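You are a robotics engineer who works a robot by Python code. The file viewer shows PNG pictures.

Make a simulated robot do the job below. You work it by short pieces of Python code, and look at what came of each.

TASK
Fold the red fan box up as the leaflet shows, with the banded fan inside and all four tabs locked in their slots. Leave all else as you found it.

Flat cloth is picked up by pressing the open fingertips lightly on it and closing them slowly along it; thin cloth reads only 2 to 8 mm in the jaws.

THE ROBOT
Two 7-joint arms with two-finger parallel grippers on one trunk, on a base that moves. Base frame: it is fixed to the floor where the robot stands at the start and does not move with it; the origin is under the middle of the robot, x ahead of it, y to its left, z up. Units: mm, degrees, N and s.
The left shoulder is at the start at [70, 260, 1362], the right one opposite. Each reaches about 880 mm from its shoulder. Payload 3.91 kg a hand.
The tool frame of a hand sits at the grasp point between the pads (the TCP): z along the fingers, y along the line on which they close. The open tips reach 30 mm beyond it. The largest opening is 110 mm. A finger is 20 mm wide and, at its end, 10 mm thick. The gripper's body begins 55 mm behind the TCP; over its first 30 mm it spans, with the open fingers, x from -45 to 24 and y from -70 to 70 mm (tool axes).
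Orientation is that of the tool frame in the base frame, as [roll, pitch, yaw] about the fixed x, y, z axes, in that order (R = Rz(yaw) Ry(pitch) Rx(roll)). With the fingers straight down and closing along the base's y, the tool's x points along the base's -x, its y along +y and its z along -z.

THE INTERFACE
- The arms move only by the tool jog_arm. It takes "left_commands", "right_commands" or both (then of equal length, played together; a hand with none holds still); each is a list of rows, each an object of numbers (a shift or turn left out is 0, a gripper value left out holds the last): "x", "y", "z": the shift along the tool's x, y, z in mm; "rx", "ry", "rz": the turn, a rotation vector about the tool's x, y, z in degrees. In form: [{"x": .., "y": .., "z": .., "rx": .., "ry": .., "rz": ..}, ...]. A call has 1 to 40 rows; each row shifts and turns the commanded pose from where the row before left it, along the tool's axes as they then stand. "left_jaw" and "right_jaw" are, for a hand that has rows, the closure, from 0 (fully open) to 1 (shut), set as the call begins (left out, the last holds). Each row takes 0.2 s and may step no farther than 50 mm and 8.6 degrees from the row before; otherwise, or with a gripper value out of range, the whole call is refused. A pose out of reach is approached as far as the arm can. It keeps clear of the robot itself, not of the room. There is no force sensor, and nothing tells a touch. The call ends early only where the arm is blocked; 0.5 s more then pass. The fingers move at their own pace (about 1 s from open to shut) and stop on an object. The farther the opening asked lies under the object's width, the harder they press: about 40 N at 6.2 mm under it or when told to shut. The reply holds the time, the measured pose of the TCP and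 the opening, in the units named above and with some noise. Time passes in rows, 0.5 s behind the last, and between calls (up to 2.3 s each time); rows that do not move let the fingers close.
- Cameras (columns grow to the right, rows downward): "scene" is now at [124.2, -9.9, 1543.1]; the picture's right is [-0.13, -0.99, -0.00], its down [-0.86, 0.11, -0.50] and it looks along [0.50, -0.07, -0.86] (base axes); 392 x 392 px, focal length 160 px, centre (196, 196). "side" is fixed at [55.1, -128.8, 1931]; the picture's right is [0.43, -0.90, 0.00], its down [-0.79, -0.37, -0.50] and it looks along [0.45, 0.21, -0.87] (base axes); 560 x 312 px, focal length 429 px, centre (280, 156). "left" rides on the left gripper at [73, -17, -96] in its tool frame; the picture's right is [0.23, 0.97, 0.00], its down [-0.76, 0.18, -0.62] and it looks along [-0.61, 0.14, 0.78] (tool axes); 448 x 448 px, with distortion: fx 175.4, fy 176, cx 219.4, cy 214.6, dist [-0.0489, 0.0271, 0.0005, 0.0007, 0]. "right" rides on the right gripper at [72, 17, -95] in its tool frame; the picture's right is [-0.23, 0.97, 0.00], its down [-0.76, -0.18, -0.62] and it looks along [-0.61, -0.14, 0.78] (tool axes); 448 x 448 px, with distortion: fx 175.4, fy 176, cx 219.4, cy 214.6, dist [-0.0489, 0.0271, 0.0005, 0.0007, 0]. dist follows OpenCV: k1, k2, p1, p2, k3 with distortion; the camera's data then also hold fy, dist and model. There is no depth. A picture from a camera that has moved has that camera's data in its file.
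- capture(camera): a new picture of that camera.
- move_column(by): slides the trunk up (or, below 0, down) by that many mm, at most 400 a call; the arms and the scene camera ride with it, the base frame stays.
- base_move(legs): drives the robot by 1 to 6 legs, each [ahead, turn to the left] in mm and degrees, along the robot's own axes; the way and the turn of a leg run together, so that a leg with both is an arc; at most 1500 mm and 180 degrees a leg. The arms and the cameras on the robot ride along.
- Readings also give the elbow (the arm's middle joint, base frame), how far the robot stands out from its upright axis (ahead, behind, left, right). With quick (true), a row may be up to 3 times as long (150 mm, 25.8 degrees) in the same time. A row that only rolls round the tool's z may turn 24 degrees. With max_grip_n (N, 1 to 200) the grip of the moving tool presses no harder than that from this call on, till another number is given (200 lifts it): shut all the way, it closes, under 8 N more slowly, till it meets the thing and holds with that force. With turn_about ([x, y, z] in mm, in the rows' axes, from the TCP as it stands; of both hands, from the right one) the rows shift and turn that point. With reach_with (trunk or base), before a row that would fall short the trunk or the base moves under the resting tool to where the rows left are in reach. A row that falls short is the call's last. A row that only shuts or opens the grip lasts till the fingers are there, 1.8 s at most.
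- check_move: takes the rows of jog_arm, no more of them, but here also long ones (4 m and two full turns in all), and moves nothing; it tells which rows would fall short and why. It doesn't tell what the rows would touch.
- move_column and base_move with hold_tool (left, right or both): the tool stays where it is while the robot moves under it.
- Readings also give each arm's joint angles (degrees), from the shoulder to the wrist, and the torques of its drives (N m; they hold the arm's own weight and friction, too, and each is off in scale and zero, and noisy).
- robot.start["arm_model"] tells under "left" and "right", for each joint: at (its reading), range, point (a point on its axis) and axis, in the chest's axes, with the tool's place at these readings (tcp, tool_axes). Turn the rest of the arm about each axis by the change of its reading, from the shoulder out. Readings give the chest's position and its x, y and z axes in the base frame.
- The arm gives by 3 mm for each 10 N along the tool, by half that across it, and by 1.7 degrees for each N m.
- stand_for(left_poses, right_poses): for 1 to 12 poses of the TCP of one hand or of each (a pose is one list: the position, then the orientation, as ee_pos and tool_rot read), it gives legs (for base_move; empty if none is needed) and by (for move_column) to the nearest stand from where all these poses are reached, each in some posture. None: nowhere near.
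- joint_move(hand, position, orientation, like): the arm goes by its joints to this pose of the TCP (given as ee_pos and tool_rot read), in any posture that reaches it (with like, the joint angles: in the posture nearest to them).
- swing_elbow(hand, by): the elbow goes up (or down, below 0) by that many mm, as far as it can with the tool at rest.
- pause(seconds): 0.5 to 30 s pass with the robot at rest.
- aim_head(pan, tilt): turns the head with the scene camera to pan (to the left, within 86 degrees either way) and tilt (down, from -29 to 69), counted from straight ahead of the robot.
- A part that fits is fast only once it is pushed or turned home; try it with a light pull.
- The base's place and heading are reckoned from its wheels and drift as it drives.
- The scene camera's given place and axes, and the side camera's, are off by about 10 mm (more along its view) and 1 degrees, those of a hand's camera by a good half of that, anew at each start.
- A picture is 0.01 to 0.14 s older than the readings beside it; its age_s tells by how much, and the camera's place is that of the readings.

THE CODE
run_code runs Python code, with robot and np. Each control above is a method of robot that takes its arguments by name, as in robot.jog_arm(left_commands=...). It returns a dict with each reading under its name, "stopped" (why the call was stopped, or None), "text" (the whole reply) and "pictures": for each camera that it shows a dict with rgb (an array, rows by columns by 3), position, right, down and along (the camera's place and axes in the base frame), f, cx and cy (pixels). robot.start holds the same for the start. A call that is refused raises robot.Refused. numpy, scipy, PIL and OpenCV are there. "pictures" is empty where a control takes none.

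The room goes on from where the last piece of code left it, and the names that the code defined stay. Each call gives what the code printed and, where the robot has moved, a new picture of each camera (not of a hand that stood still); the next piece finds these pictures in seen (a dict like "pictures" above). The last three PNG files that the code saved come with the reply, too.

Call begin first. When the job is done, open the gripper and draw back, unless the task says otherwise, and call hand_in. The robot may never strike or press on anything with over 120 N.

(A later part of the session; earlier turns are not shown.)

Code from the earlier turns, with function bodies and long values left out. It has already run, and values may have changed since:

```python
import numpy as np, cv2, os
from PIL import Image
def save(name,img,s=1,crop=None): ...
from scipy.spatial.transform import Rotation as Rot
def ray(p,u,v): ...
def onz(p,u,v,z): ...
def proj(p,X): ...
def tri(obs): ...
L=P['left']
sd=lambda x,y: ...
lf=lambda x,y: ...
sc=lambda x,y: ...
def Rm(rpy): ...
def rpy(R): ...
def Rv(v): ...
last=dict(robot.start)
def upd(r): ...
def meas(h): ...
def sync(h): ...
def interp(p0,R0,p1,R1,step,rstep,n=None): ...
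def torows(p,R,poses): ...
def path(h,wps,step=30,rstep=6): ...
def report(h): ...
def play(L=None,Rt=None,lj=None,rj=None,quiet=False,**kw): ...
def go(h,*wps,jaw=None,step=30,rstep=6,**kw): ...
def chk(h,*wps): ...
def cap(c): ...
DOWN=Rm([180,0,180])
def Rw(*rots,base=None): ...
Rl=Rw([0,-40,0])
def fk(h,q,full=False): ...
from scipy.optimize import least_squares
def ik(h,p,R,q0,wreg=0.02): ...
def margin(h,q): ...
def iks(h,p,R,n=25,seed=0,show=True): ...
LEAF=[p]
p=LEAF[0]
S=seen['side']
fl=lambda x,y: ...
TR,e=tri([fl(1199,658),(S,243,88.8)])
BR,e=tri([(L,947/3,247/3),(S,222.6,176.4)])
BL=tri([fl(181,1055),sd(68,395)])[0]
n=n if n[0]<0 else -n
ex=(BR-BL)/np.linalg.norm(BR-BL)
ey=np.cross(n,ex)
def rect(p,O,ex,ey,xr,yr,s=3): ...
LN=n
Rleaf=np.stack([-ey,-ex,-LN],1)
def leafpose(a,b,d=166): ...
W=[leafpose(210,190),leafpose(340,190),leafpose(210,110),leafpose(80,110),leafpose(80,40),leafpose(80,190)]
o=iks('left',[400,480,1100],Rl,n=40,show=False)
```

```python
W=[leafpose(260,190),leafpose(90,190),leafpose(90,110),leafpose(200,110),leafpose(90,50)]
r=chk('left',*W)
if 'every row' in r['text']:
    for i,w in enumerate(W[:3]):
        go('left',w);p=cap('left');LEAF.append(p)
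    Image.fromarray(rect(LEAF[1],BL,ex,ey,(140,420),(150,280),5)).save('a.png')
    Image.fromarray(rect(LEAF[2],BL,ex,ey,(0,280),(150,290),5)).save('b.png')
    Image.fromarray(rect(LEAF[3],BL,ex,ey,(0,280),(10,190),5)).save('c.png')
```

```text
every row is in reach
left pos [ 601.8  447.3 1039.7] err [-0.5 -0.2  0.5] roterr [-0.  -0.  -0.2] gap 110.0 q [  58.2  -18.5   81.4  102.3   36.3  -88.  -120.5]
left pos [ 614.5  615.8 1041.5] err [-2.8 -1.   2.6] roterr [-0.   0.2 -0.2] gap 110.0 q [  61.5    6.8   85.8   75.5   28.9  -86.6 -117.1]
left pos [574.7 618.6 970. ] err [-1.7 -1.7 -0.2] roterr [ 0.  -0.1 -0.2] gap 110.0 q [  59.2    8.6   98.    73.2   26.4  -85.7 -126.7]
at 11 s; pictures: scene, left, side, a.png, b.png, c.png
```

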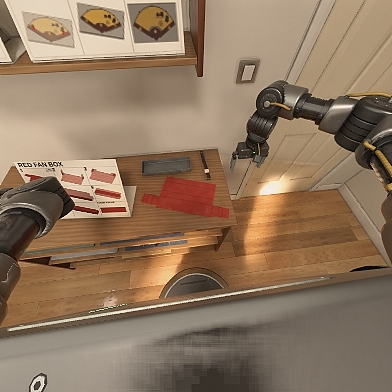

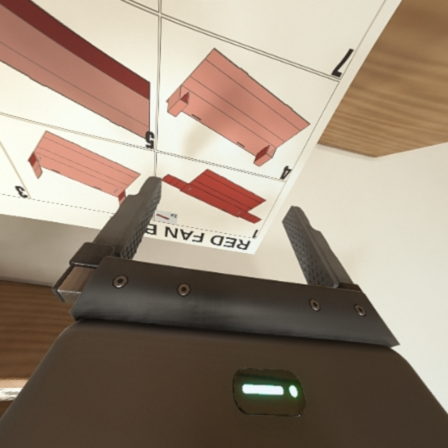

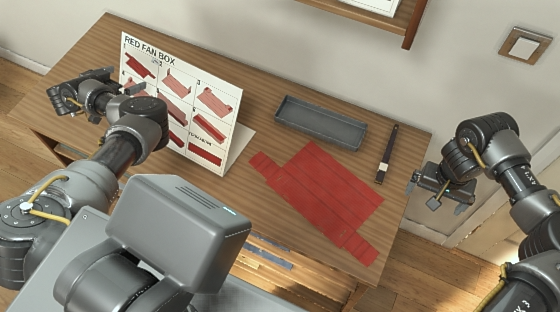

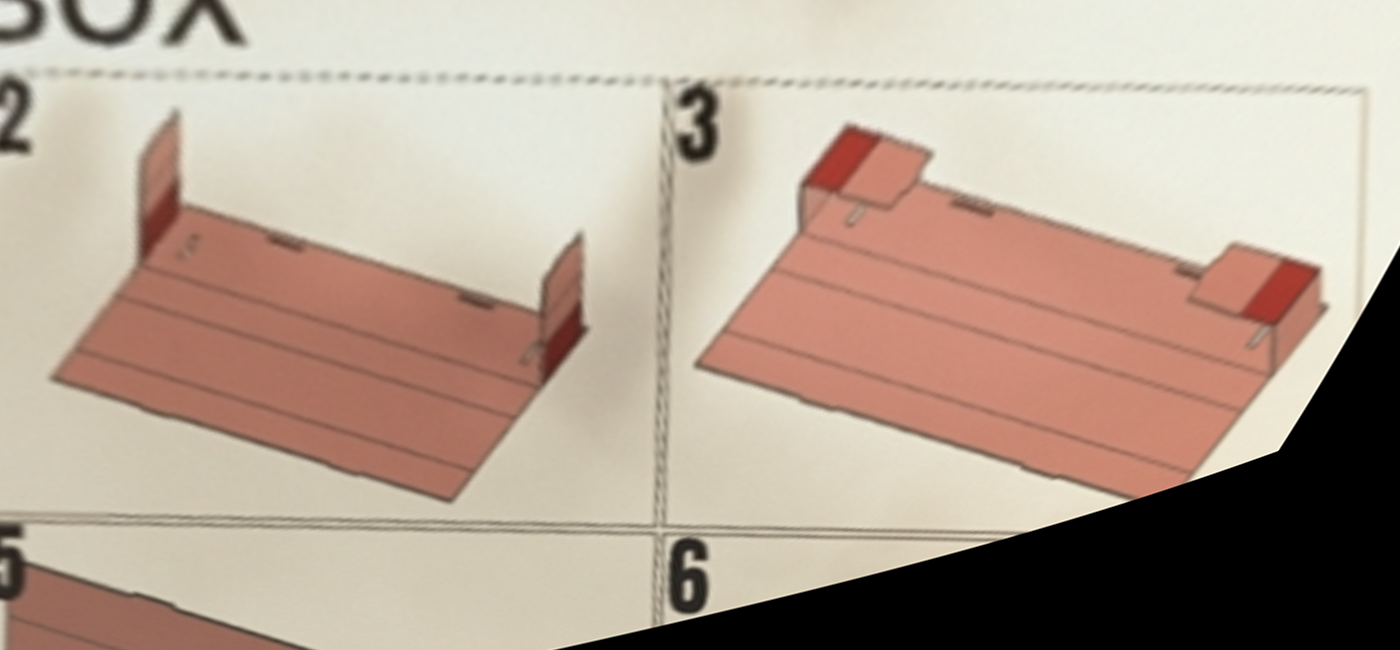

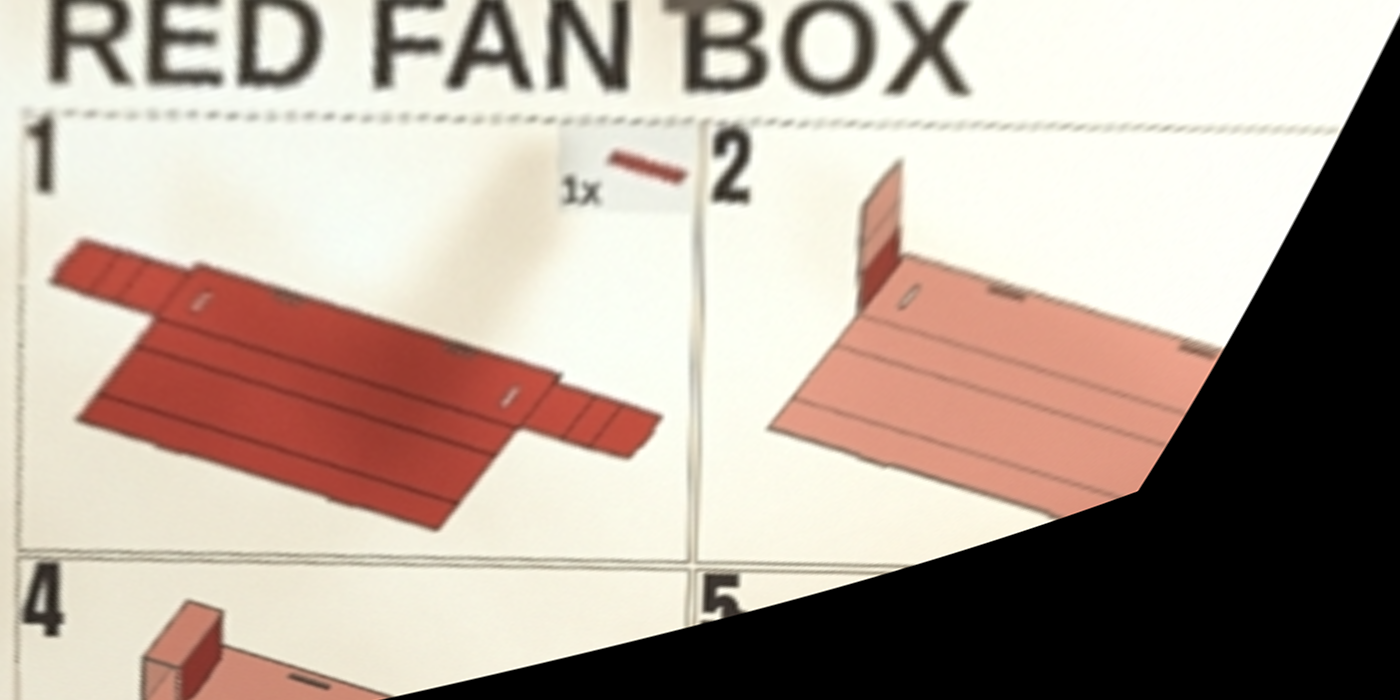

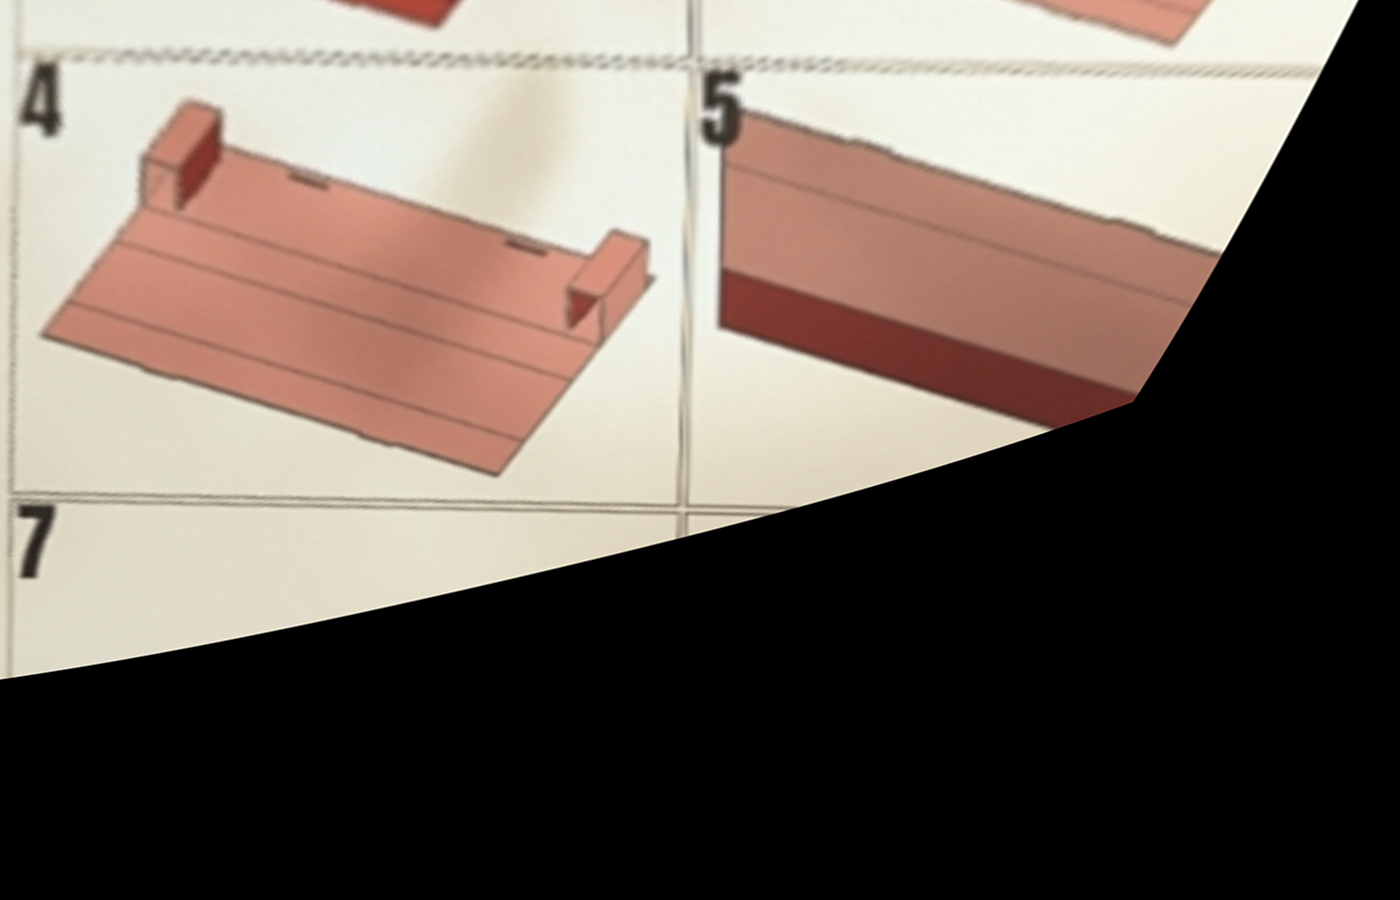

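```python
go('left',leafpose(130,30,180));p=cap('left');LEAF.append(p)
Image.fromarray(rect(p,BL,ex,ey,(0,280),(0,110),5)).save('a.png')
W=[leafpose(130,60,230),([500,480,1000],Rl),([500,330,1020],Rl),([520,200,1040],Rl)]
chk('left',*W)
```

```text
left pos [518.7 584.1 908.3] err [-1.3 -0.9 -0.5] roterr [-0.  -0.  -0.2] gap 110.0 q [  55.8    5.4  109.5   79.1   21.   -89.5 -133. ]
every row is in reach
at 13 s; pictures: scene, left, side, a.png
```

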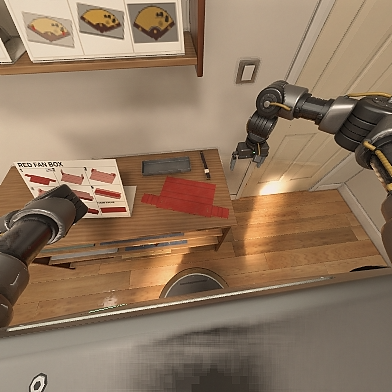

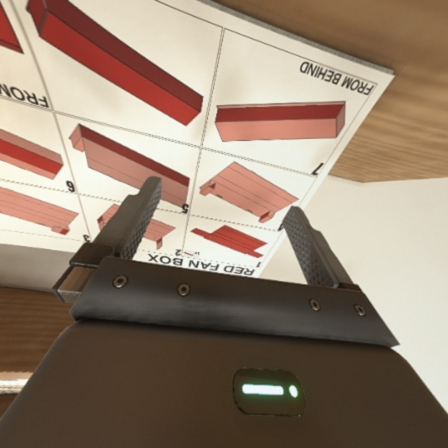

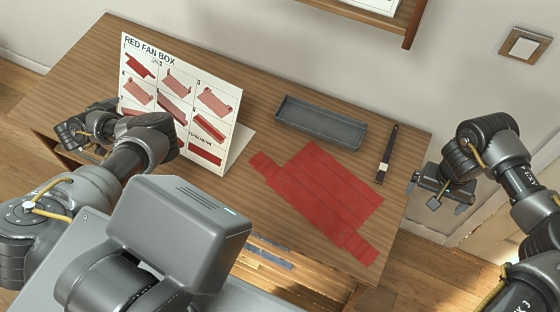

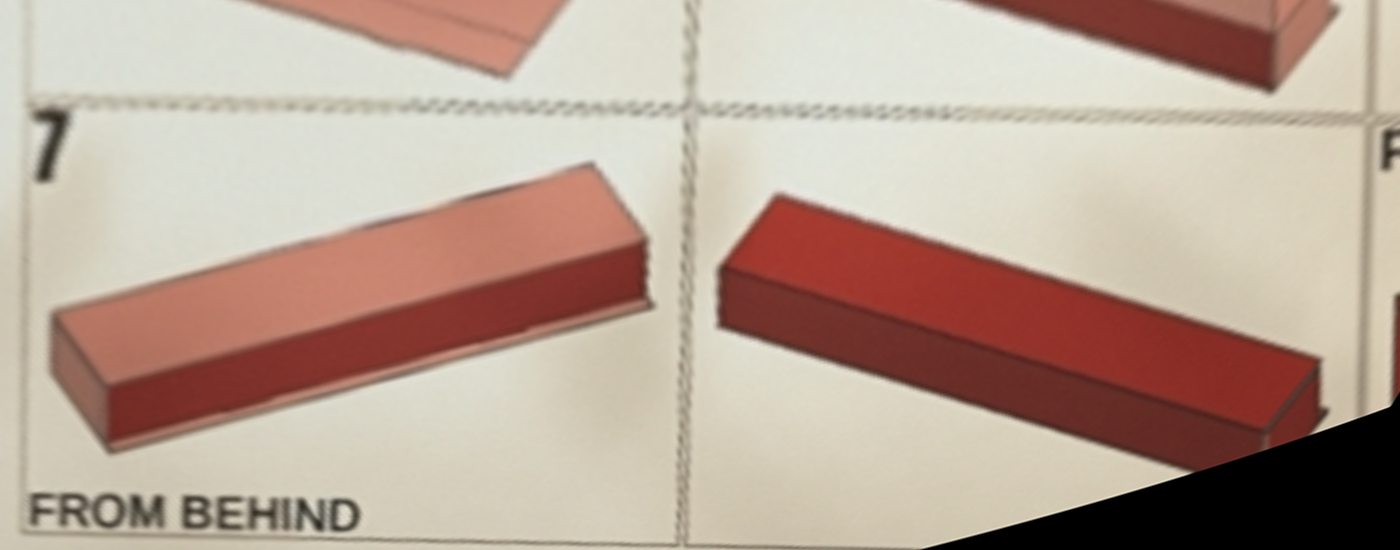

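```python
go('left',*W)
go('left',([600,130,1000],Rw([0,-20,0])))
def top(p,xr=(430,950),yr=(-320,320),z=775,s=2):
    # picture: up = +x, right = -y
    return rect(p,np.array([0,0,z]),np.array([0,-1.,0]),np.array([1.,0,0]),(-yr[1],-yr[0]),xr,s)
pl=cap('left');pr=cap('right');ps=cap('side')
Image.fromarray(top(pl)).save('a.png');Image.fromarray(top(pr)).save('b.png');Image.fromarray(top(ps)).save('c.png')
```

```text
left pos [ 518.5  198.8 1038.6] err [-1.5 -1.2 -1.4] roterr [-0.1 -0.   0.2] gap 110.0 q [ 14.4  15.7 -27.6 125.    9.5 -95.4  22.1]
left pos [600.1 128.8 998. ] err [ 0.1 -1.2 -2. ] roterr [0.1 0.1 0.1] gap 110.0 q [  28.8   -1.3  -23.4   93.6    9.9 -102.5   13.7]
at 19 s; pictures: scene, left, side, a.png, b.png, c.png
```

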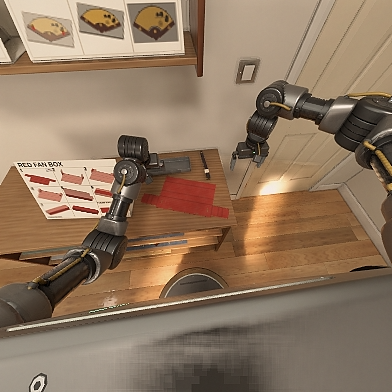

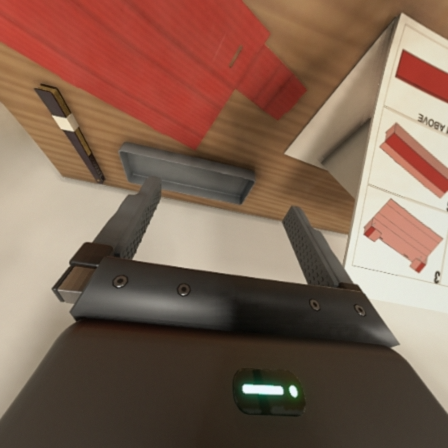

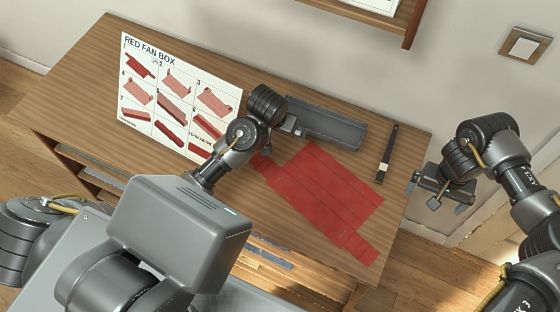

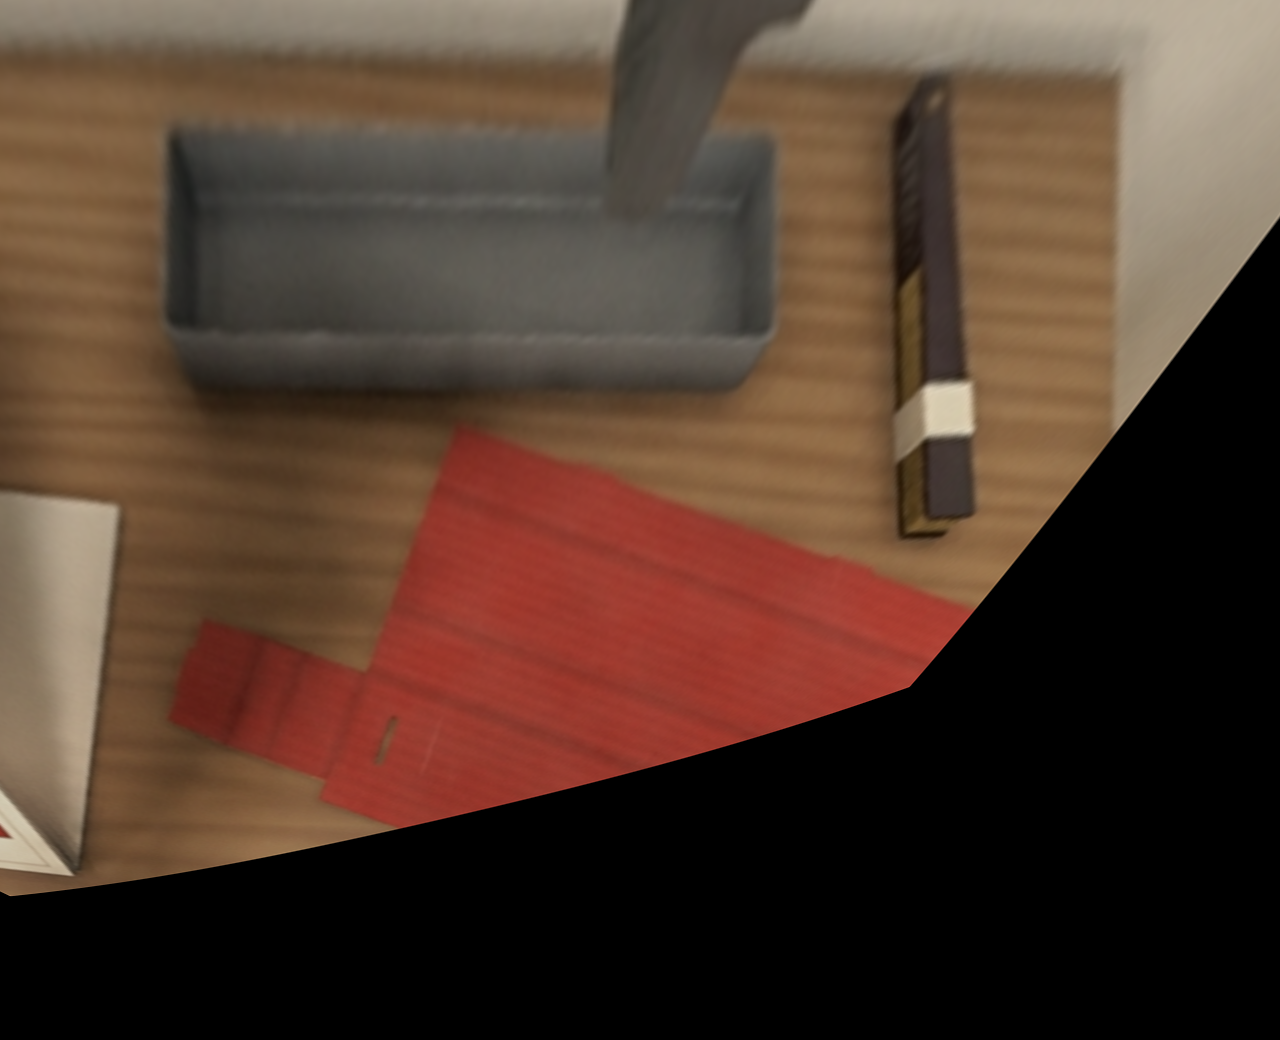

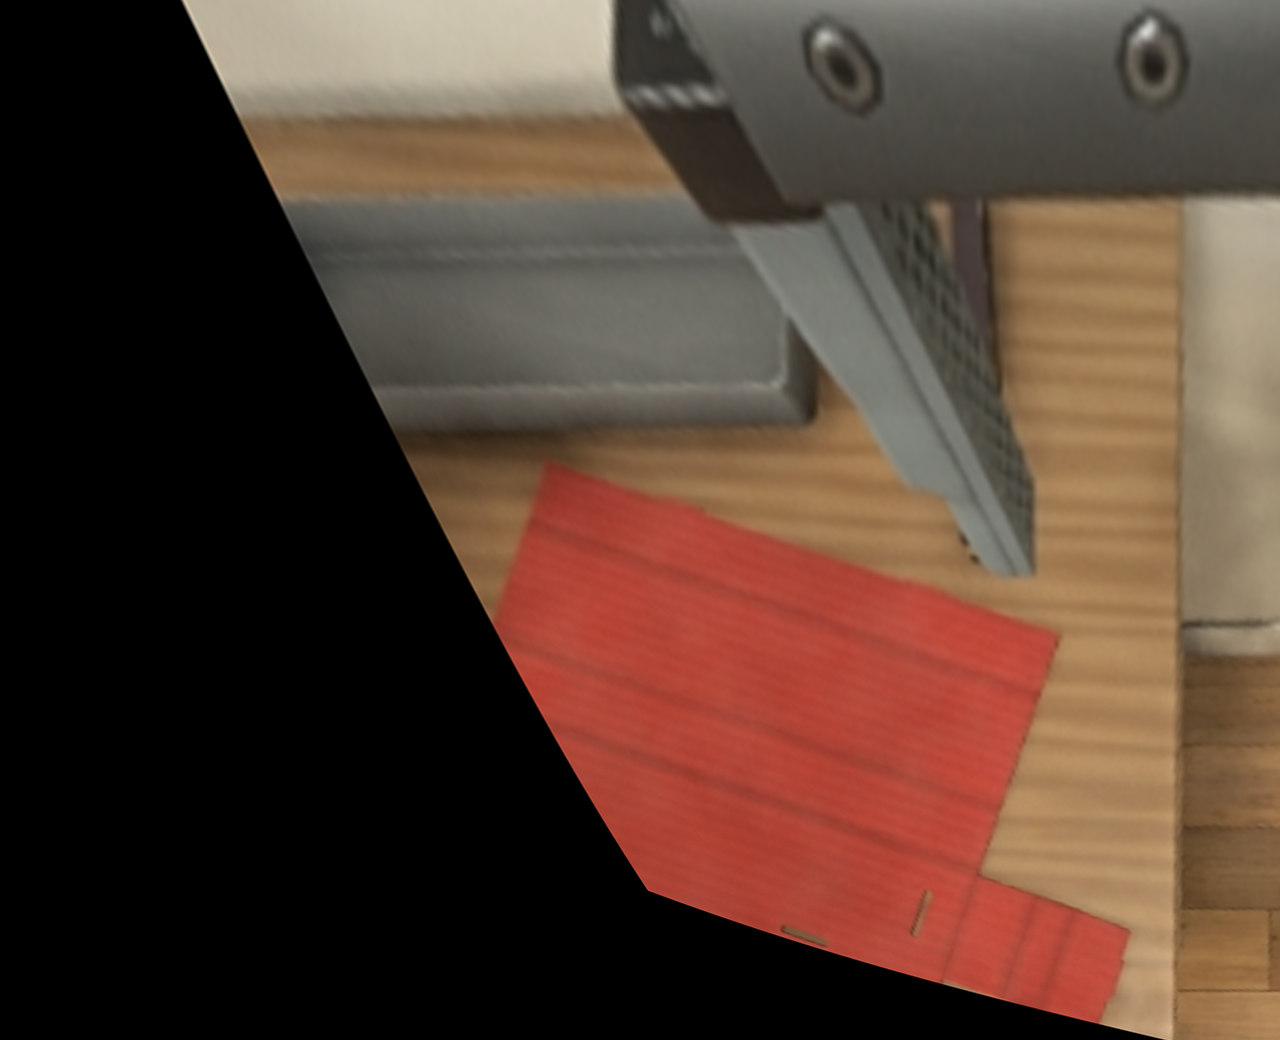

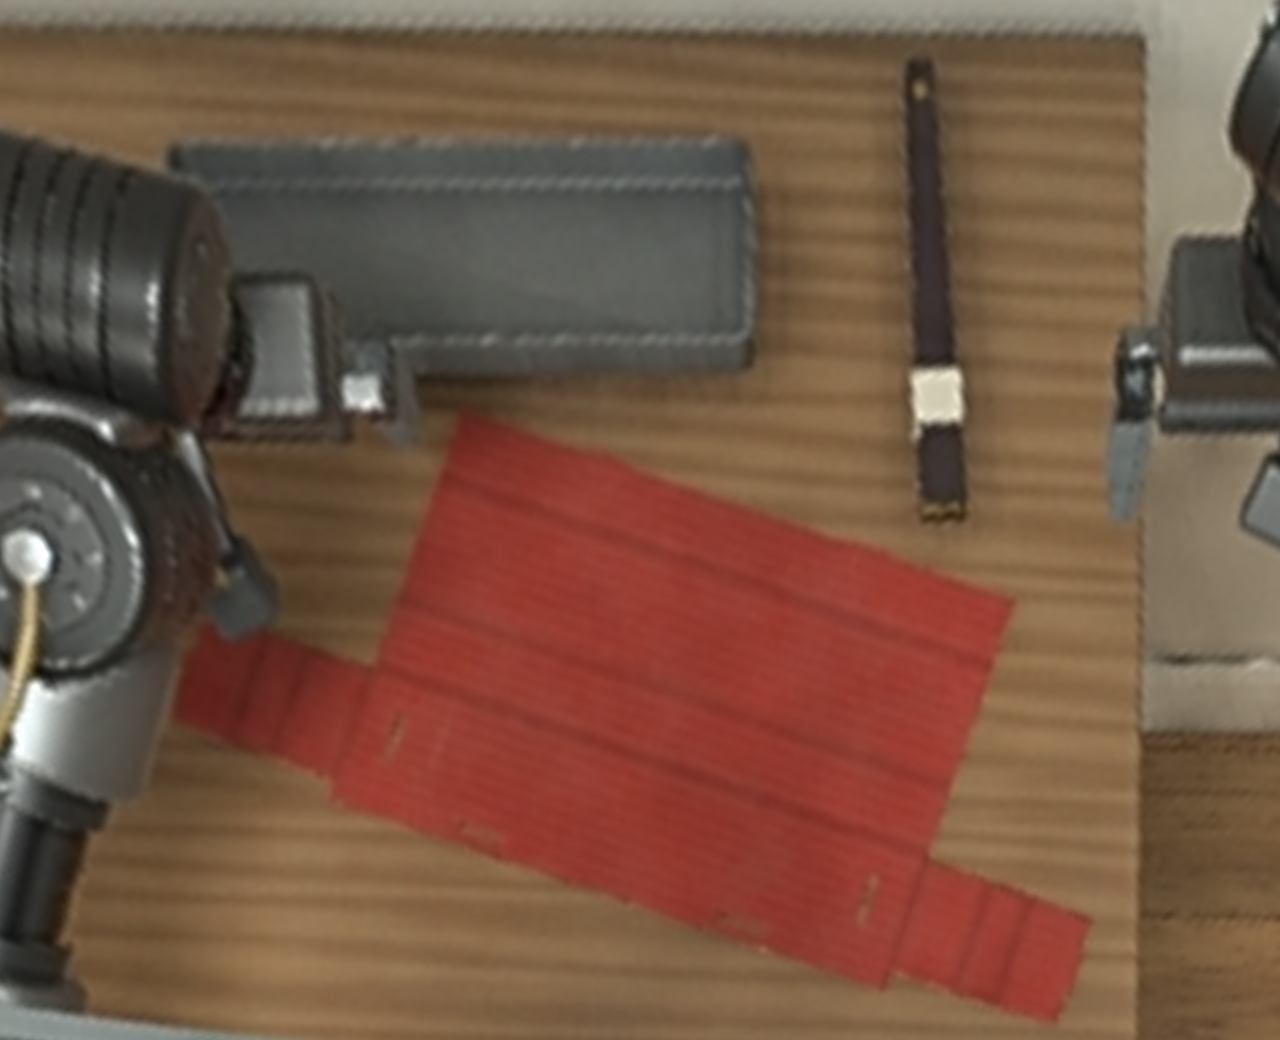

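```python
WR=[([560,-150,930],DOWN),([500,-150,900],DOWN),([500,-50,900],DOWN),([620,-100,900],DOWN),([560,-150,900],Rw([0,0,45])),([560,-150,900],Rw([0,0,90])),([560,-150,900],Rw([0,0,-45]))]
chk('right',*WR)
WL=[([620,130,930],DOWN),([560,130,900],DOWN),([560,50,900],DOWN),([640,100,900],Rw([0,0,-45])),([600,100,900],Rw([0,0,-90]))]
chk('left',*WL)
o=iks('right',[560,-150,900],DOWN,n=30)
print()
o=iks('right',[560,-150,780],DOWN,n=30)
print()
o=iks('left',[450,50,780],DOWN,n=30)
```

```text
right hand would fall short: row 7 (row 7: joint 5, 7 at its end (1 is at the shoulder); short by 1.0 mm and 6.0 degrees; another posture of the arm reaches the last pose; with reach_with the robot looks for a place from which the rows are in reach)
every row is in reach
[  83.1   10.4 -124.    72.6  -54.3    3.4  155.3] m 17 elbow [ 441.7 -303.2 1300.7]
[  25.7   -6.2   -9.2   78.9   -5.5 -105.4   16.3] m 10 elbow [ 260.4 -214.5 1038. ]
[  25.8   -7.    -6.1   78.6  -13.6 -105.5   21.7] m 9 elbow [ 260.8 -210.4 1038.9]
[  26.8   -3.7  -19.    78.2   20.1 -105.7   -0.8] m 9 elbow [ 266.1 -225.6 1040. ]
[  27.    -3.5  -19.7   78.    22.  -105.7   -2.1] m 9 elbow [ 266.9 -226.3 1040.5]
[  30.7   -1.8  -30.2   73.4   50.8 -107.5  -22.2] m 7 elbow [ 285.6 -232.5 1052. ]

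[ 38.4   3.4 -27.8  41.9 -55.1 -66.2  73.3] m 26 elbow [ 326.2 -267.9 1083.3]
[ 35.4   2.1 -21.6  44.9 -49.7 -71.6  65. ] m 25 elbow [ 312.5 -262.2 1071.3]
[ 33.6   1.1 -18.3  47.  -45.2 -74.6  59. ] m 24 elbow [ 303.5 -257.4 1064. ]
[ 29.8  -1.3 -13.3  51.7 -31.8 -79.6  43.6] m 22 elbow [ 284.1 -244.  1050.2]
[ 54.3   5.7 -77.6  35.6 -63.4 -25.6 109.7] m 21 elbow [ 381.8 -267.7 1147.1]
[ 54.1   5.7 -76.8  35.5 -63.4 -26.3 109.2] m 21 elbow [ 381.2 -267.8 1146.3]

[ 19.9  -4.6 -24.1  67.2 -55.2 -85.1  79.3] m 18 elbow [ 224.5  217.5 1019. ]
[ 17.2  -5.4 -23.1  70.1 -43.7 -87.3  67.2] m 18 elbow [ 207.9  212.5 1012.7]
[ 13.9  -6.3 -25.2  73.9 -19.  -89.   44.9] m 17 elbow [ 186.8  205.6 1006. ]
[ 24.9  -2.5 -30.1  62.8 -67.7 -79.   96. ] m 16 elbow [ 252.7  227.9 1032. ]
[ 12.7  -7.5 -29.7  74.5   9.4 -89.3  21.1] m 15 elbow [ 178.2  195.5 1005. ]
[ 13.6 -10.6 -32.6  71.2  38.4 -87.9  -4.3] m 12 elbow [ 182.   174.5 1010.7]
at 19 s; pictures: scene, side
```

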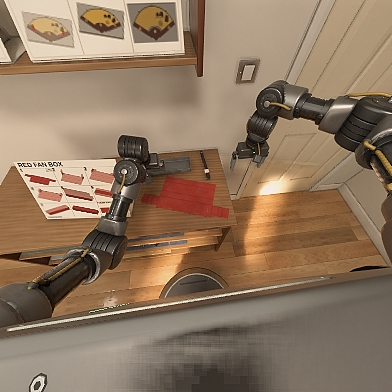

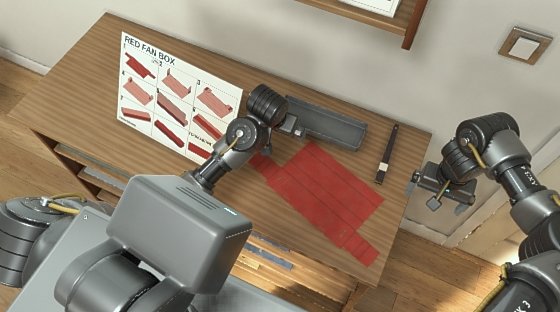

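```python
def shot(h):
    p=dict(cap(h));p['tp'],p['tR']=meas(h);p['hand']=h;return p
VR=[]
for w in [([560,-150,930],DOWN),([480,-150,880],DOWN),([500,-100,900],Rw([0,0,20])),([620,-100,900],DOWN),([560,-150,900],Rw([0,0,45])),([540,-130,900],Rw([0,0,90])),([560,-180,880],Rw([0,-25,0],[0,0,20]))]:
    go('right',w);robot.pause(seconds=0.5);VR.append(shot('right'))
def sheet(ps,name,cols=4,s=1):
    ims=[cv2.resize(p['rgb'],None,fx=s,fy=s,interpolation=cv2.INTER_CUBIC) for p in ps]
    while len(ims)%cols: ims.append(ims[0]*0)
    Image.fromarray(np.vstack([np.hstack(ims[i:i+cols]) for i in range(0,len(ims),cols)])).save(name)
sheet(VR,'a.png')
```

```text
right pos [ 558.8 -149.6  930.2] err [-1.2  0.4  0.2] roterr [-0.1 -0.   0. ] gap 109.9 q [  77.1   15.1 -101.9   72.9  -71.9   -7.4  147.9]
right pos [ 477.8 -150.7  880.9] err [-2.2 -0.7  0.9] roterr [-0.  -0.1 -0.1] gap 109.9 q [  69.6   19.6 -102.    87.8  -70.2  -18.4  157. ]
right pos [ 498.6 -100.9  901.4] err [-1.4 -0.9  1.4] roterr [0.  0.2 0.1] gap 109.9 q [  73.9   11.6 -104.5   81.8  -70.2  -13.   139.8]
right pos [ 618.7 -101.1  901.7] err [-1.3 -1.1  1.7] roterr [ 0.3  0.1 -0.1] gap 109.9 q [  74.    -2.5 -105.    35.1  -68.7    2.3  130.3]
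right pos [ 560.4 -151.5  901.4] err [ 0.4 -1.5  1.4] roterr [-0.  -0.1 -0.1] gap 109.9 q [  79.2   13.  -113.5   71.5  -62.1   -2.1  105.3]
right pos [ 538.7 -131.2  900.3] err [-1.3 -1.2  0.3] roterr [-0.1  0.1  0.1] gap 109.9 q [  82.9   10.  -122.1   77.4  -56.1    0.1   69.5]
right pos [ 560.3 -181.2  881.1] err [ 0.3 -1.2  1.1] roterr [ 0.2  0.2 -0.2] gap 109.9 q [  69.1   30.3 -106.8   91.2  -39.8  -32.7  119.4]
at 35 s; pictures: scene, right, side, a.png
```

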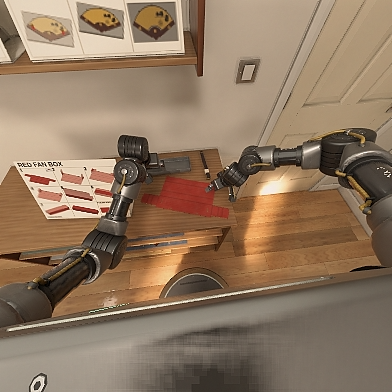

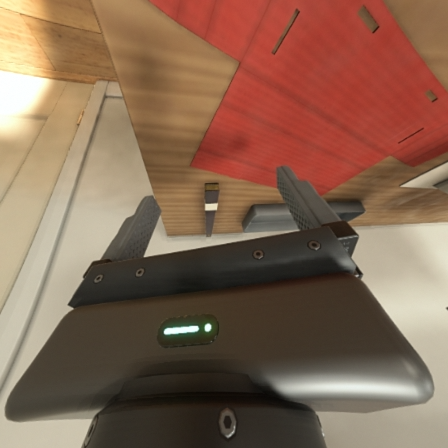

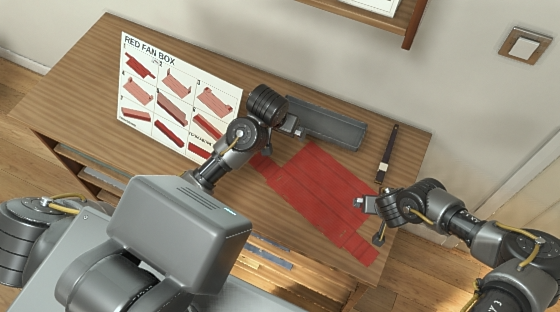

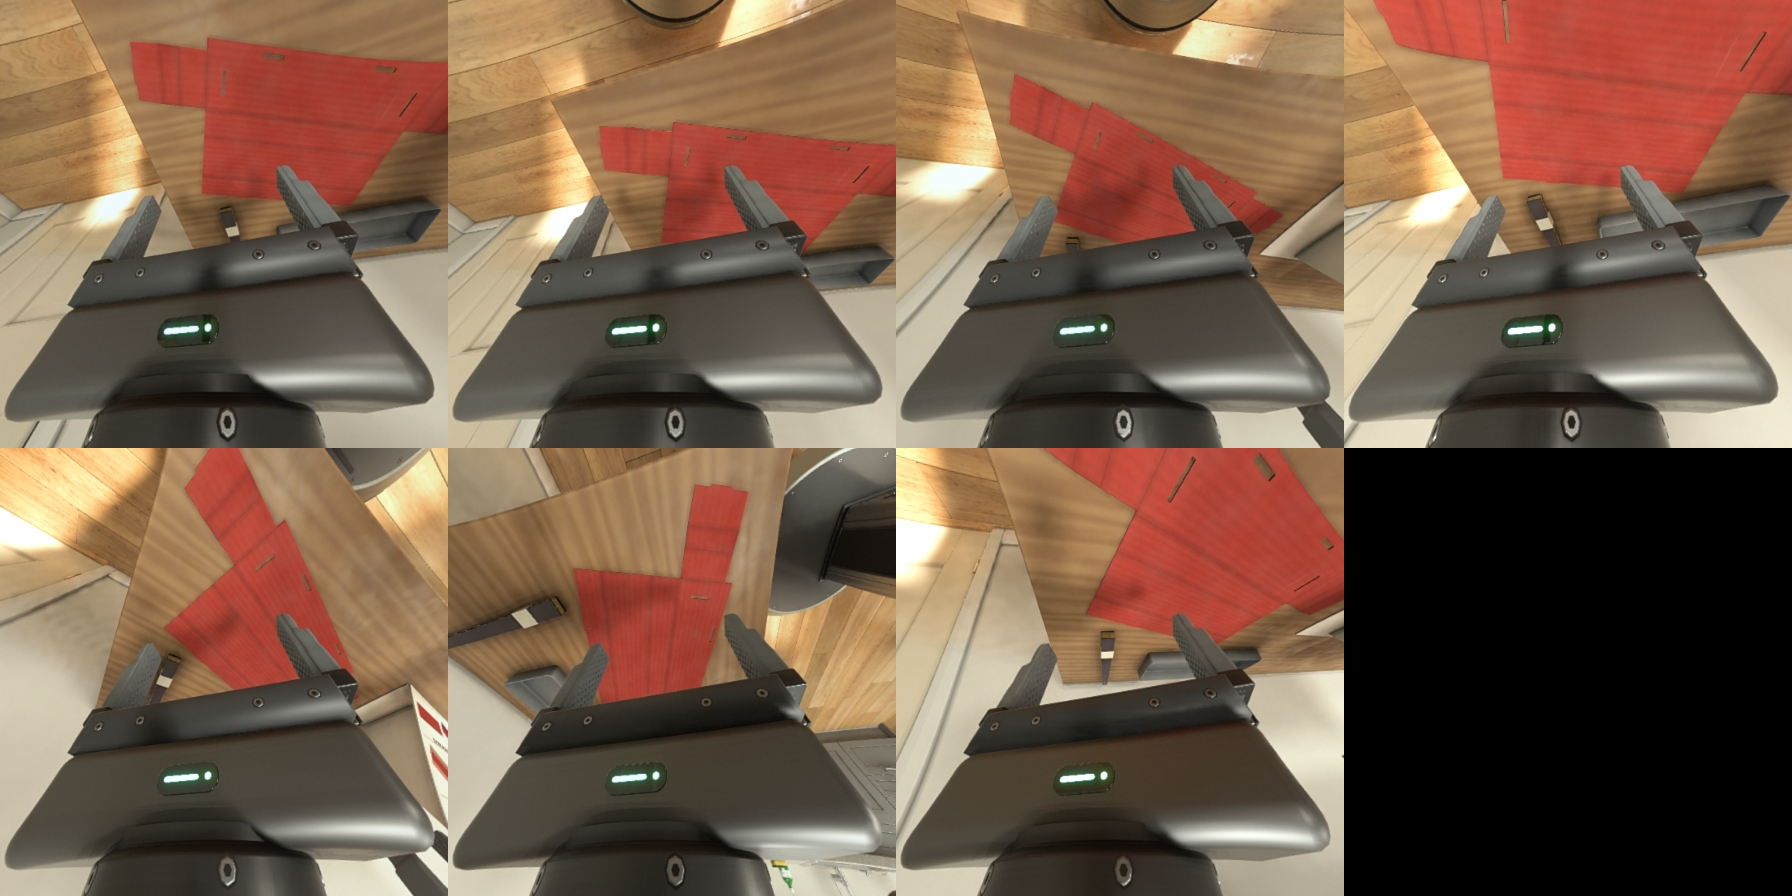

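```python
go('right',([560,-270,930],DOWN))
VL=[]
for w in [([620,100,930],DOWN),([560,100,880],DOWN),([540,0,880],DOWN),([640,0,900],Rw([0,0,-20])),([620,80,900],Rw([0,0,-45])),([600,80,900],Rw([0,0,-90])),([600,80,880],Rw([0,-25,0],[0,0,-20]))]:
    go('left',w);robot.pause(seconds=0.5);VL.append(shot('left'))
sheet(VL,'a.png')
```

```text
right pos [ 560.3 -271.3  932.6] err [ 0.3 -1.3  2.6] roterr [ 0.1  0.3 -0. ] gap 109.9 q [  78.6   30.  -103.6   78.   -69.2   -5.4  138.1]
left pos [618.5  97.6 929.6] err [-1.5 -2.4 -0.4] roterr [ 0.2 -0.1  0.1] gap 110.0 q [  38.1  -10.1  -15.9   62.7    9.  -102.     9.9]
left pos [556.5  97.8 879.3] err [-3.5 -2.2 -0.7] roterr [ 0.2 -0.2  0.1] gap 110.0 q [  26.8   -7.9  -19.8   73.4    9.9 -101.3   11.5]
left pos [539.1  -0.5 880.1] err [-0.9 -0.5  0.1] roterr [ 0.3 -0.1  0.1] gap 110.0 q [ 36.9 -14.9 -13.4  52.4 -65.6 -94.1  85.3]
left pos [638.9  -0.6 898.6] err [-1.1 -0.6 -1.4] roterr [-0.  -0.1 -0. ] gap 110.0 q [ 60.2 -17.8 -20.1  11.9 -28.4 -71.   32.4]
left pos [620.7  79.9 899.6] err [ 0.7 -0.1 -0.4] roterr [ 0.3 -0.1 -0. ] gap 110.0 q [ 52.4  -6.1 -19.2  32.9 -64.4 -77.5  35.5]
left pos [598.2  78.7 899.8] err [-1.8 -1.3 -0.2] roterr [ 0.2 -0.  -0.1] gap 110.0 q [ 53.6  -4.4 -27.9  34.6 -78.2 -70.2   8. ]
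left pos [598.9  81.  879.8] err [-1.1  1.  -0.2] roterr [-0.1  0.2  0.1] gap 110.0 q [ 28.7   3.6 -26.5  75.8 -42.5 -70.2  49.5]
at 55 s; pictures: scene, right, left, side, a.png
```

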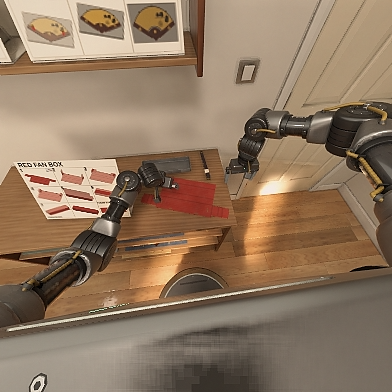

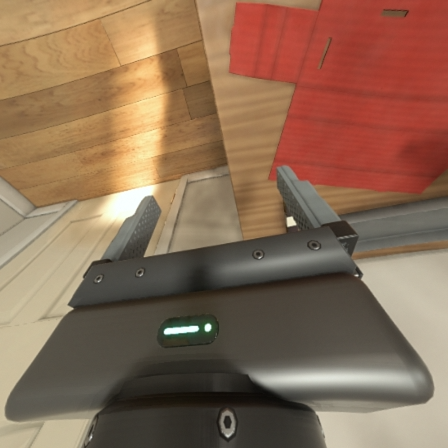

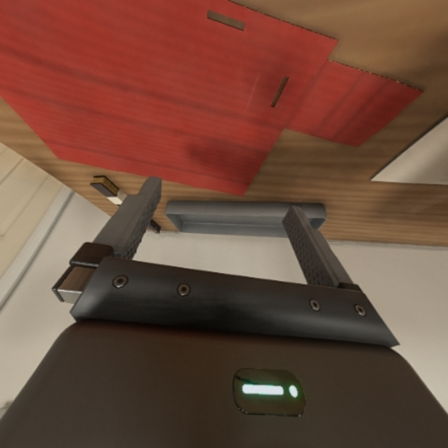

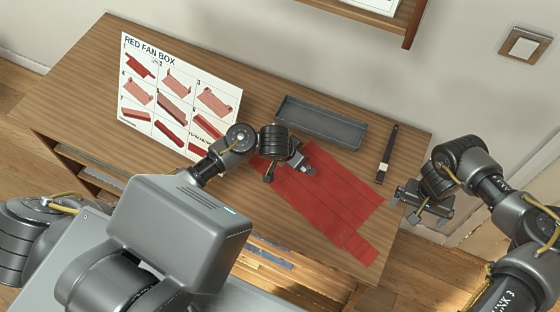

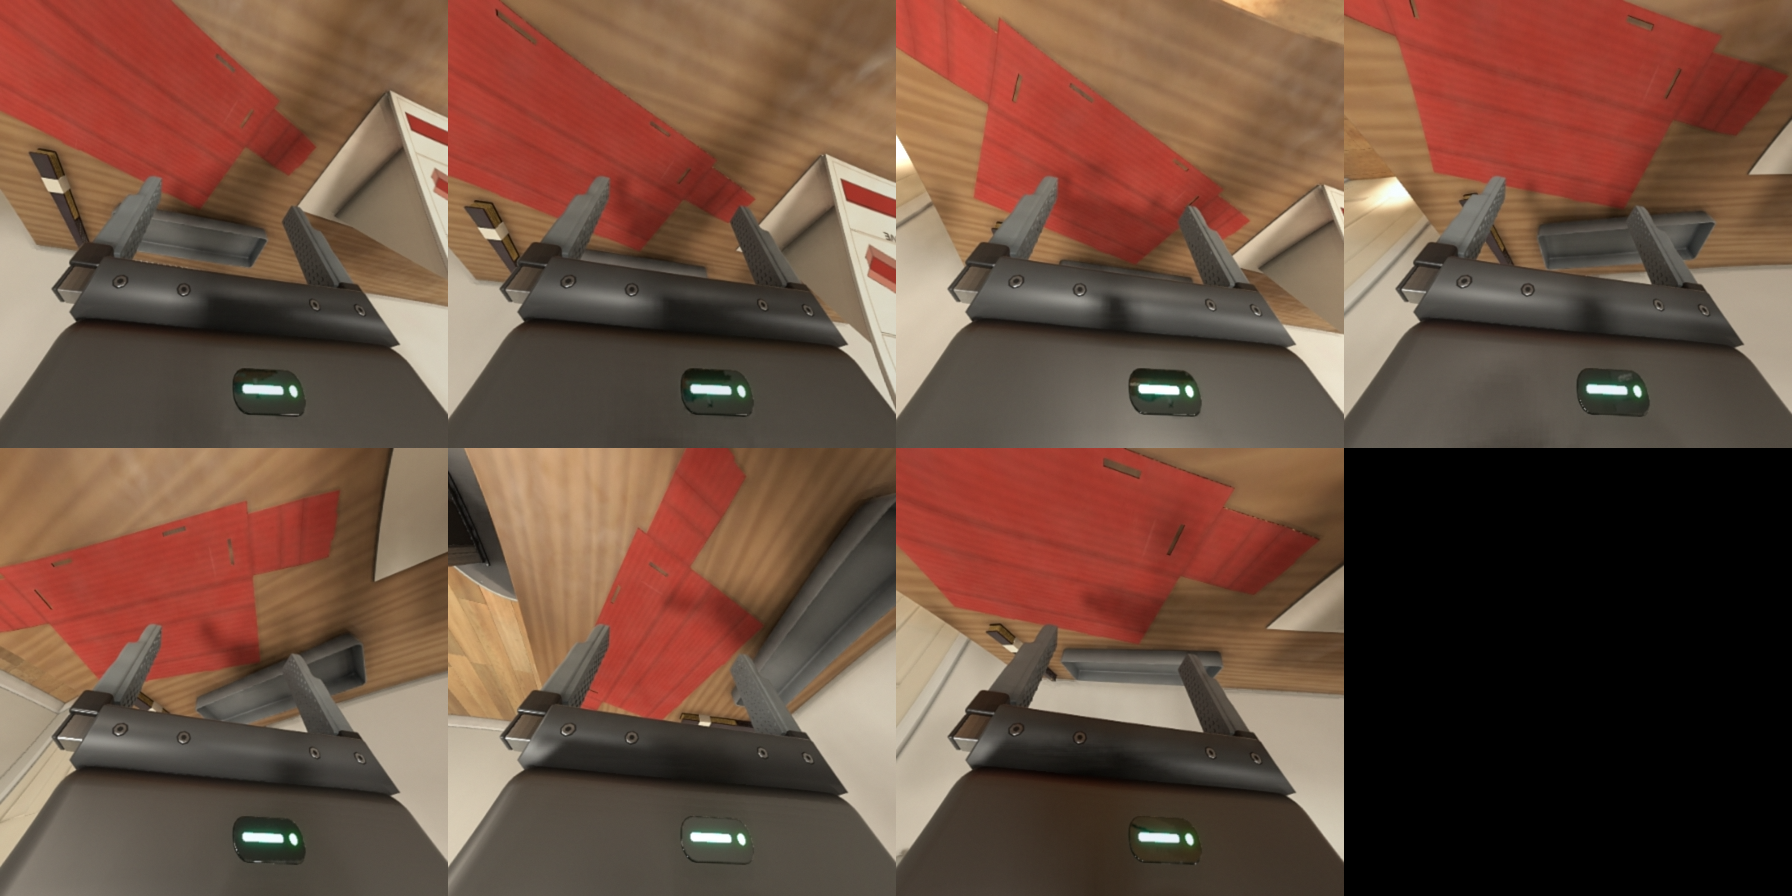

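```python
OR=[dict(FR=(208,38),NR=(205,108),BR=(202,194),BL=(356,205),TRf=(131,42),TRb=(139,100),NL=(405,131)),
dict(FR=(225,122),NR=(221,176),TRf=(152,126),TRb=(157,170)),
dict(FR=(196,101),NR=(179,153),BR=(160,211),TRf=(120,74),TRb=(114,122),FL=(361,199)),
dict(NR=(145,62),BR=(160,178),BL=(340,192),NL=(413,93),TRb=(55,45)),
dict(FR=(285,72),NR=(238,115),BR=(165,180),TRb=(185,39)),
dict(FR=(284,135),NR=(233,130),BR=(126,121),TRf=(300,44),TRb=(247,38)),
dict(NR=(240,63),BR=(191,164),NL=(390,155))]
OL=[dict(FL=(278,102),NL=(244,147),BL=(204,208),TLf=(316,146),TLb=(292,177)),
dict(FL=(267,161),NL=(234,200),BL=(194,251),TLf=(306,200)),
dict(FR=(104,18),NR=(93,105),BR=(79,196),BL=(243,263),FL=(326,189),TLf=(354,218)),
dict(NR=(54,35),BR=(91,170),BL=(285,208),NL=(329,122),FL=(376,35),TLf=(445,74),TLb=(393,135)),
dict(FL=(246,53),NL=(254,127),BL=(259,214),TLf=(340,43),TLb=(331,109),NR=(21,176)),
dict(FL=(190,80),NL=(246,120),BL=(316,175),TLb=(297,27)),
dict(FL=(338,39),NL=(285,128),BL=(245,195),BR=(58,159),TLf=(424,92),TLb=(359,147))]
# nominal mounts
MT={}
for h,V in(('left',VL),('right',VR)):
    ts=[p['tR'].T@(p['position']-p['tp']) for p in V]
    Rs=Rot.from_matrix([p['tR'].T@np.stack([p['right'],p['down'],p['along']],1) for p in V])
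    MT[h]=(np.mean(ts,0),Rs.mean().as_matrix());print(h,np.mean(ts,0),np.std(ts,0),(Rs*Rs.mean().inv()).magnitude()*57.3)
def withcal(p,c):
    t,R=MT[p['hand']];q=dict(p)
    q['position']=p['tp']+p['tR']@(t+c[:3]);C=p['tR']@R@Rv(c[3:6])
    q['right'],q['down'],q['along']=C[:,0],C[:,1],C[:,2];return q
names=sorted({k for o in OR+OL for k in o})
X0=[np.mean([onz(p,*o[k],745) for p,o in zip(VR+VL,OR+OL) if k in o],0) for k in names]
def res(x):
    r=[];X=x[12:].reshape(-1,3)
    for p,o in zip(VR+VL,OR+OL):
        q=withcal(p,x[:6] if p['hand']=='left' else x[6:12])
        for k,uv in o.items(): r+=list(proj(q,X[names.index(k)])[0]-(np.array(uv)-0.0))
    r+=list(x[:12]/np.array([5,5,5,.7,.7,.7]*2)*.7)
    return np.array(r)
s=least_squares(res,np.r_[np.zeros(12),np.ravel(X0)],loss='soft_l1')
print(np.std(s.fun),np.abs(s.fun).max());print(s.x[:6].round(2).tolist(),s.x[6:12].round(2).tolist())
PT=dict(zip(names,s.x[12:].reshape(-1,3)))
for k in names: print(k,PT[k])
CAL={'left':s.x[:6],'right':s.x[6:12]}
```

```text
left [ 72.1 -16.4 -94.8] [1.  1.4 1.1] [0.1 0.2 0.  0.2 0.2 0.1 0.2]
right [ 72.5  17.1 -94.9] [1.  1.  0.6] [0.1 0.2 0.  0.3 0.3 0.2 0.2]
2.697407320857809 26.0862379684267
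[10.1, -12.99, 1.16, -0.17, 0.84, -0.36] [5.34, 8.79, -12.37, -0.13, -0.24, 0.15]
BL [731.7  87.6 763.5]
BR [ 640.5 -194.2  759. ]
FL [540.9 151.2 759.8]
FR [ 444.2 -129.   758.6]
NL [607.8 129.3 759.9]
NR [ 509.4 -149.9  762.3]
TLb [632.5 213.4 762.7]
TLf [580.1 230.1 762.1]
TRb [ 479.2 -233.2  761.8]
TRf [ 426.6 -215.9  759. ]
at 55 s; pictures: none, as the robot has not moved
```

```python
r=robot.capture(camera='left');print(r.keys());print(r['text'])
i=0
for j,(p,o) in enumerate(zip(VR+VL,OR+OL)):
    print(j,{k:tuple(s.fun[i+2*n:i+2*n+2].round(1).tolist()) for n,k in enumerate(o)});i+=2*len(o)
A=[]
for i in range(6):
    r=robot.pause(seconds=0.5);upd(r);p=cap('left');tp,tR=meas('left')
    print(tp,rpy(tR),p['position'],tR.T@(p['position']-tp),(tR.T@p['along']).round(4).tolist())
```

```text
dict_keys(['stopped', 'text', 'taken', 'pictures'])
taken
0 {'FR': (0.1, 0.1), 'NR': (1.1, -0.4), 'BR': (0.8, -1.2), 'BL': (-0.7, 0.0), 'TRf': (0.3, -0.6), 'TRb': (1.3, -0.5), 'NL': (0.8, 0.9)}
1 {'FR': (-0.2, 0.6), 'NR': (-0.7, 0.4), 'TRf': (-0.6, 0.1), 'TRb': (-0.2, -0.1)}
2 {'FR': (0.2, 1.4), 'NR': (0.4, 1.0), 'BR': (-2.4, 9.0), 'TRf': (-0.2, 0.1), 'TRb': (0.6, 2.0), 'FL': (-0.0, -5.4)}
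3 {'NR': (-0.2, -0.0), 'BR': (0.2, -0.6), 'BL': (2.2, -0.6), 'NL': (-13.1, 1.4), 'TRb': (-0.5, 0.6)}
4 {'FR': (0.2, -1.9), 'NR': (-1.5, 0.5), 'BR': (0.6, -1.4), 'TRb': (1.1, -0.7)}
5 {'FR': (-1.2, 0.1), 'NR': (-0.4, 1.2), 'BR': (0.1, -0.3), 'TRf': (-0.6, 0.1), 'TRb': (-0.2, -0.6)}
6 {'NR': (0.8, -1.7), 'BR': (-0.4, 0.6), 'NL': (0.8, -0.0)}
7 {'FL': (1.5, -1.4), 'NL': (2.1, 0.4), 'BL': (-1.4, 0.6), 'TLf': (0.6, 0.7), 'TLb': (-2.2, -1.3)}
8 {'FL': (2.0, -0.4), 'NL': (2.4, 0.1), 'BL': (0.6, 0.1), 'TLf': (1.8, -0.6)}
9 {'FR': (0.5, -0.6), 'NR': (-0.3, -1.3), 'BR': (0.2, 1.4), 'BL': (-1.0, 0.8), 'FL': (0.9, -0.5), 'TLf': (0.2, 1.8)}
10 {'NR': (-3.0, 1.2), 'BR': (0.7, 2.9), 'BL': (-1.7, -0.2), 'NL': (0.2, -0.7), 'FL': (0.6, 2.2), 'TLf': (0.2, 1.7), 'TLb': (1.0, 0.5)}
11 {'FL': (-0.2, 0.5), 'NL': (-0.6, 0.9), 'BL': (2.5, -2.4), 'TLf': (-1.4, -1.1), 'TLb': (-2.1, -0.9), 'NR': (26.1, -0.7)}
12 {'FL': (0.2, 0.5), 'NL': (-3.0, -1.0), 'BL': (-0.4, -0.6), 'TLb': (1.3, -0.1)}
13 {'FL': (-0.4, 0.2), 'NL': (-0.7, 0.0), 'BL': (-0.8, 0.7), 'BR': (-0.7, -1.5), 'TLf': (-0.5, -0.4), 'TLb': (-0.1, -0.0)}
[599.1  80.8 880. ] [-179.8   24.8  160. ] [493.  100.8 936.7] [ 72.9 -17.8 -96.1] [-0.6066, 0.1406, 0.7825]
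[599.1  80.8 880. ] [-179.8   24.8  160. ] [493.  100.8 936.7] [ 72.9 -17.8 -96.1] [-0.6066, 0.1405, 0.7825]
[599.1  80.8 880. ] [-179.8   24.8  160. ] [493.  100.7 936.7] [ 72.9 -17.9 -96.1] [-0.6065, 0.1405, 0.7825]
[599.1  80.8 880. ] [-179.8   24.8  160. ] [493.  100.7 936.7] [ 72.9 -17.9 -96.1] [-0.6065, 0.1405, 0.7825]
[599.1  80.8 880. ] [-179.8   24.8  160. ] [493.  100.8 936.7] [ 72.9 -17.8 -96.1] [-0.6065, 0.1405, 0.7825]
[599.1  80.8 880. ] [-179.8   24.8  160. ] [493.  100.8 936.7] [ 72.9 -17.8 -96.1] [-0.6065, 0.1405, 0.7825]
at 58 s; pictures: scene, side
```

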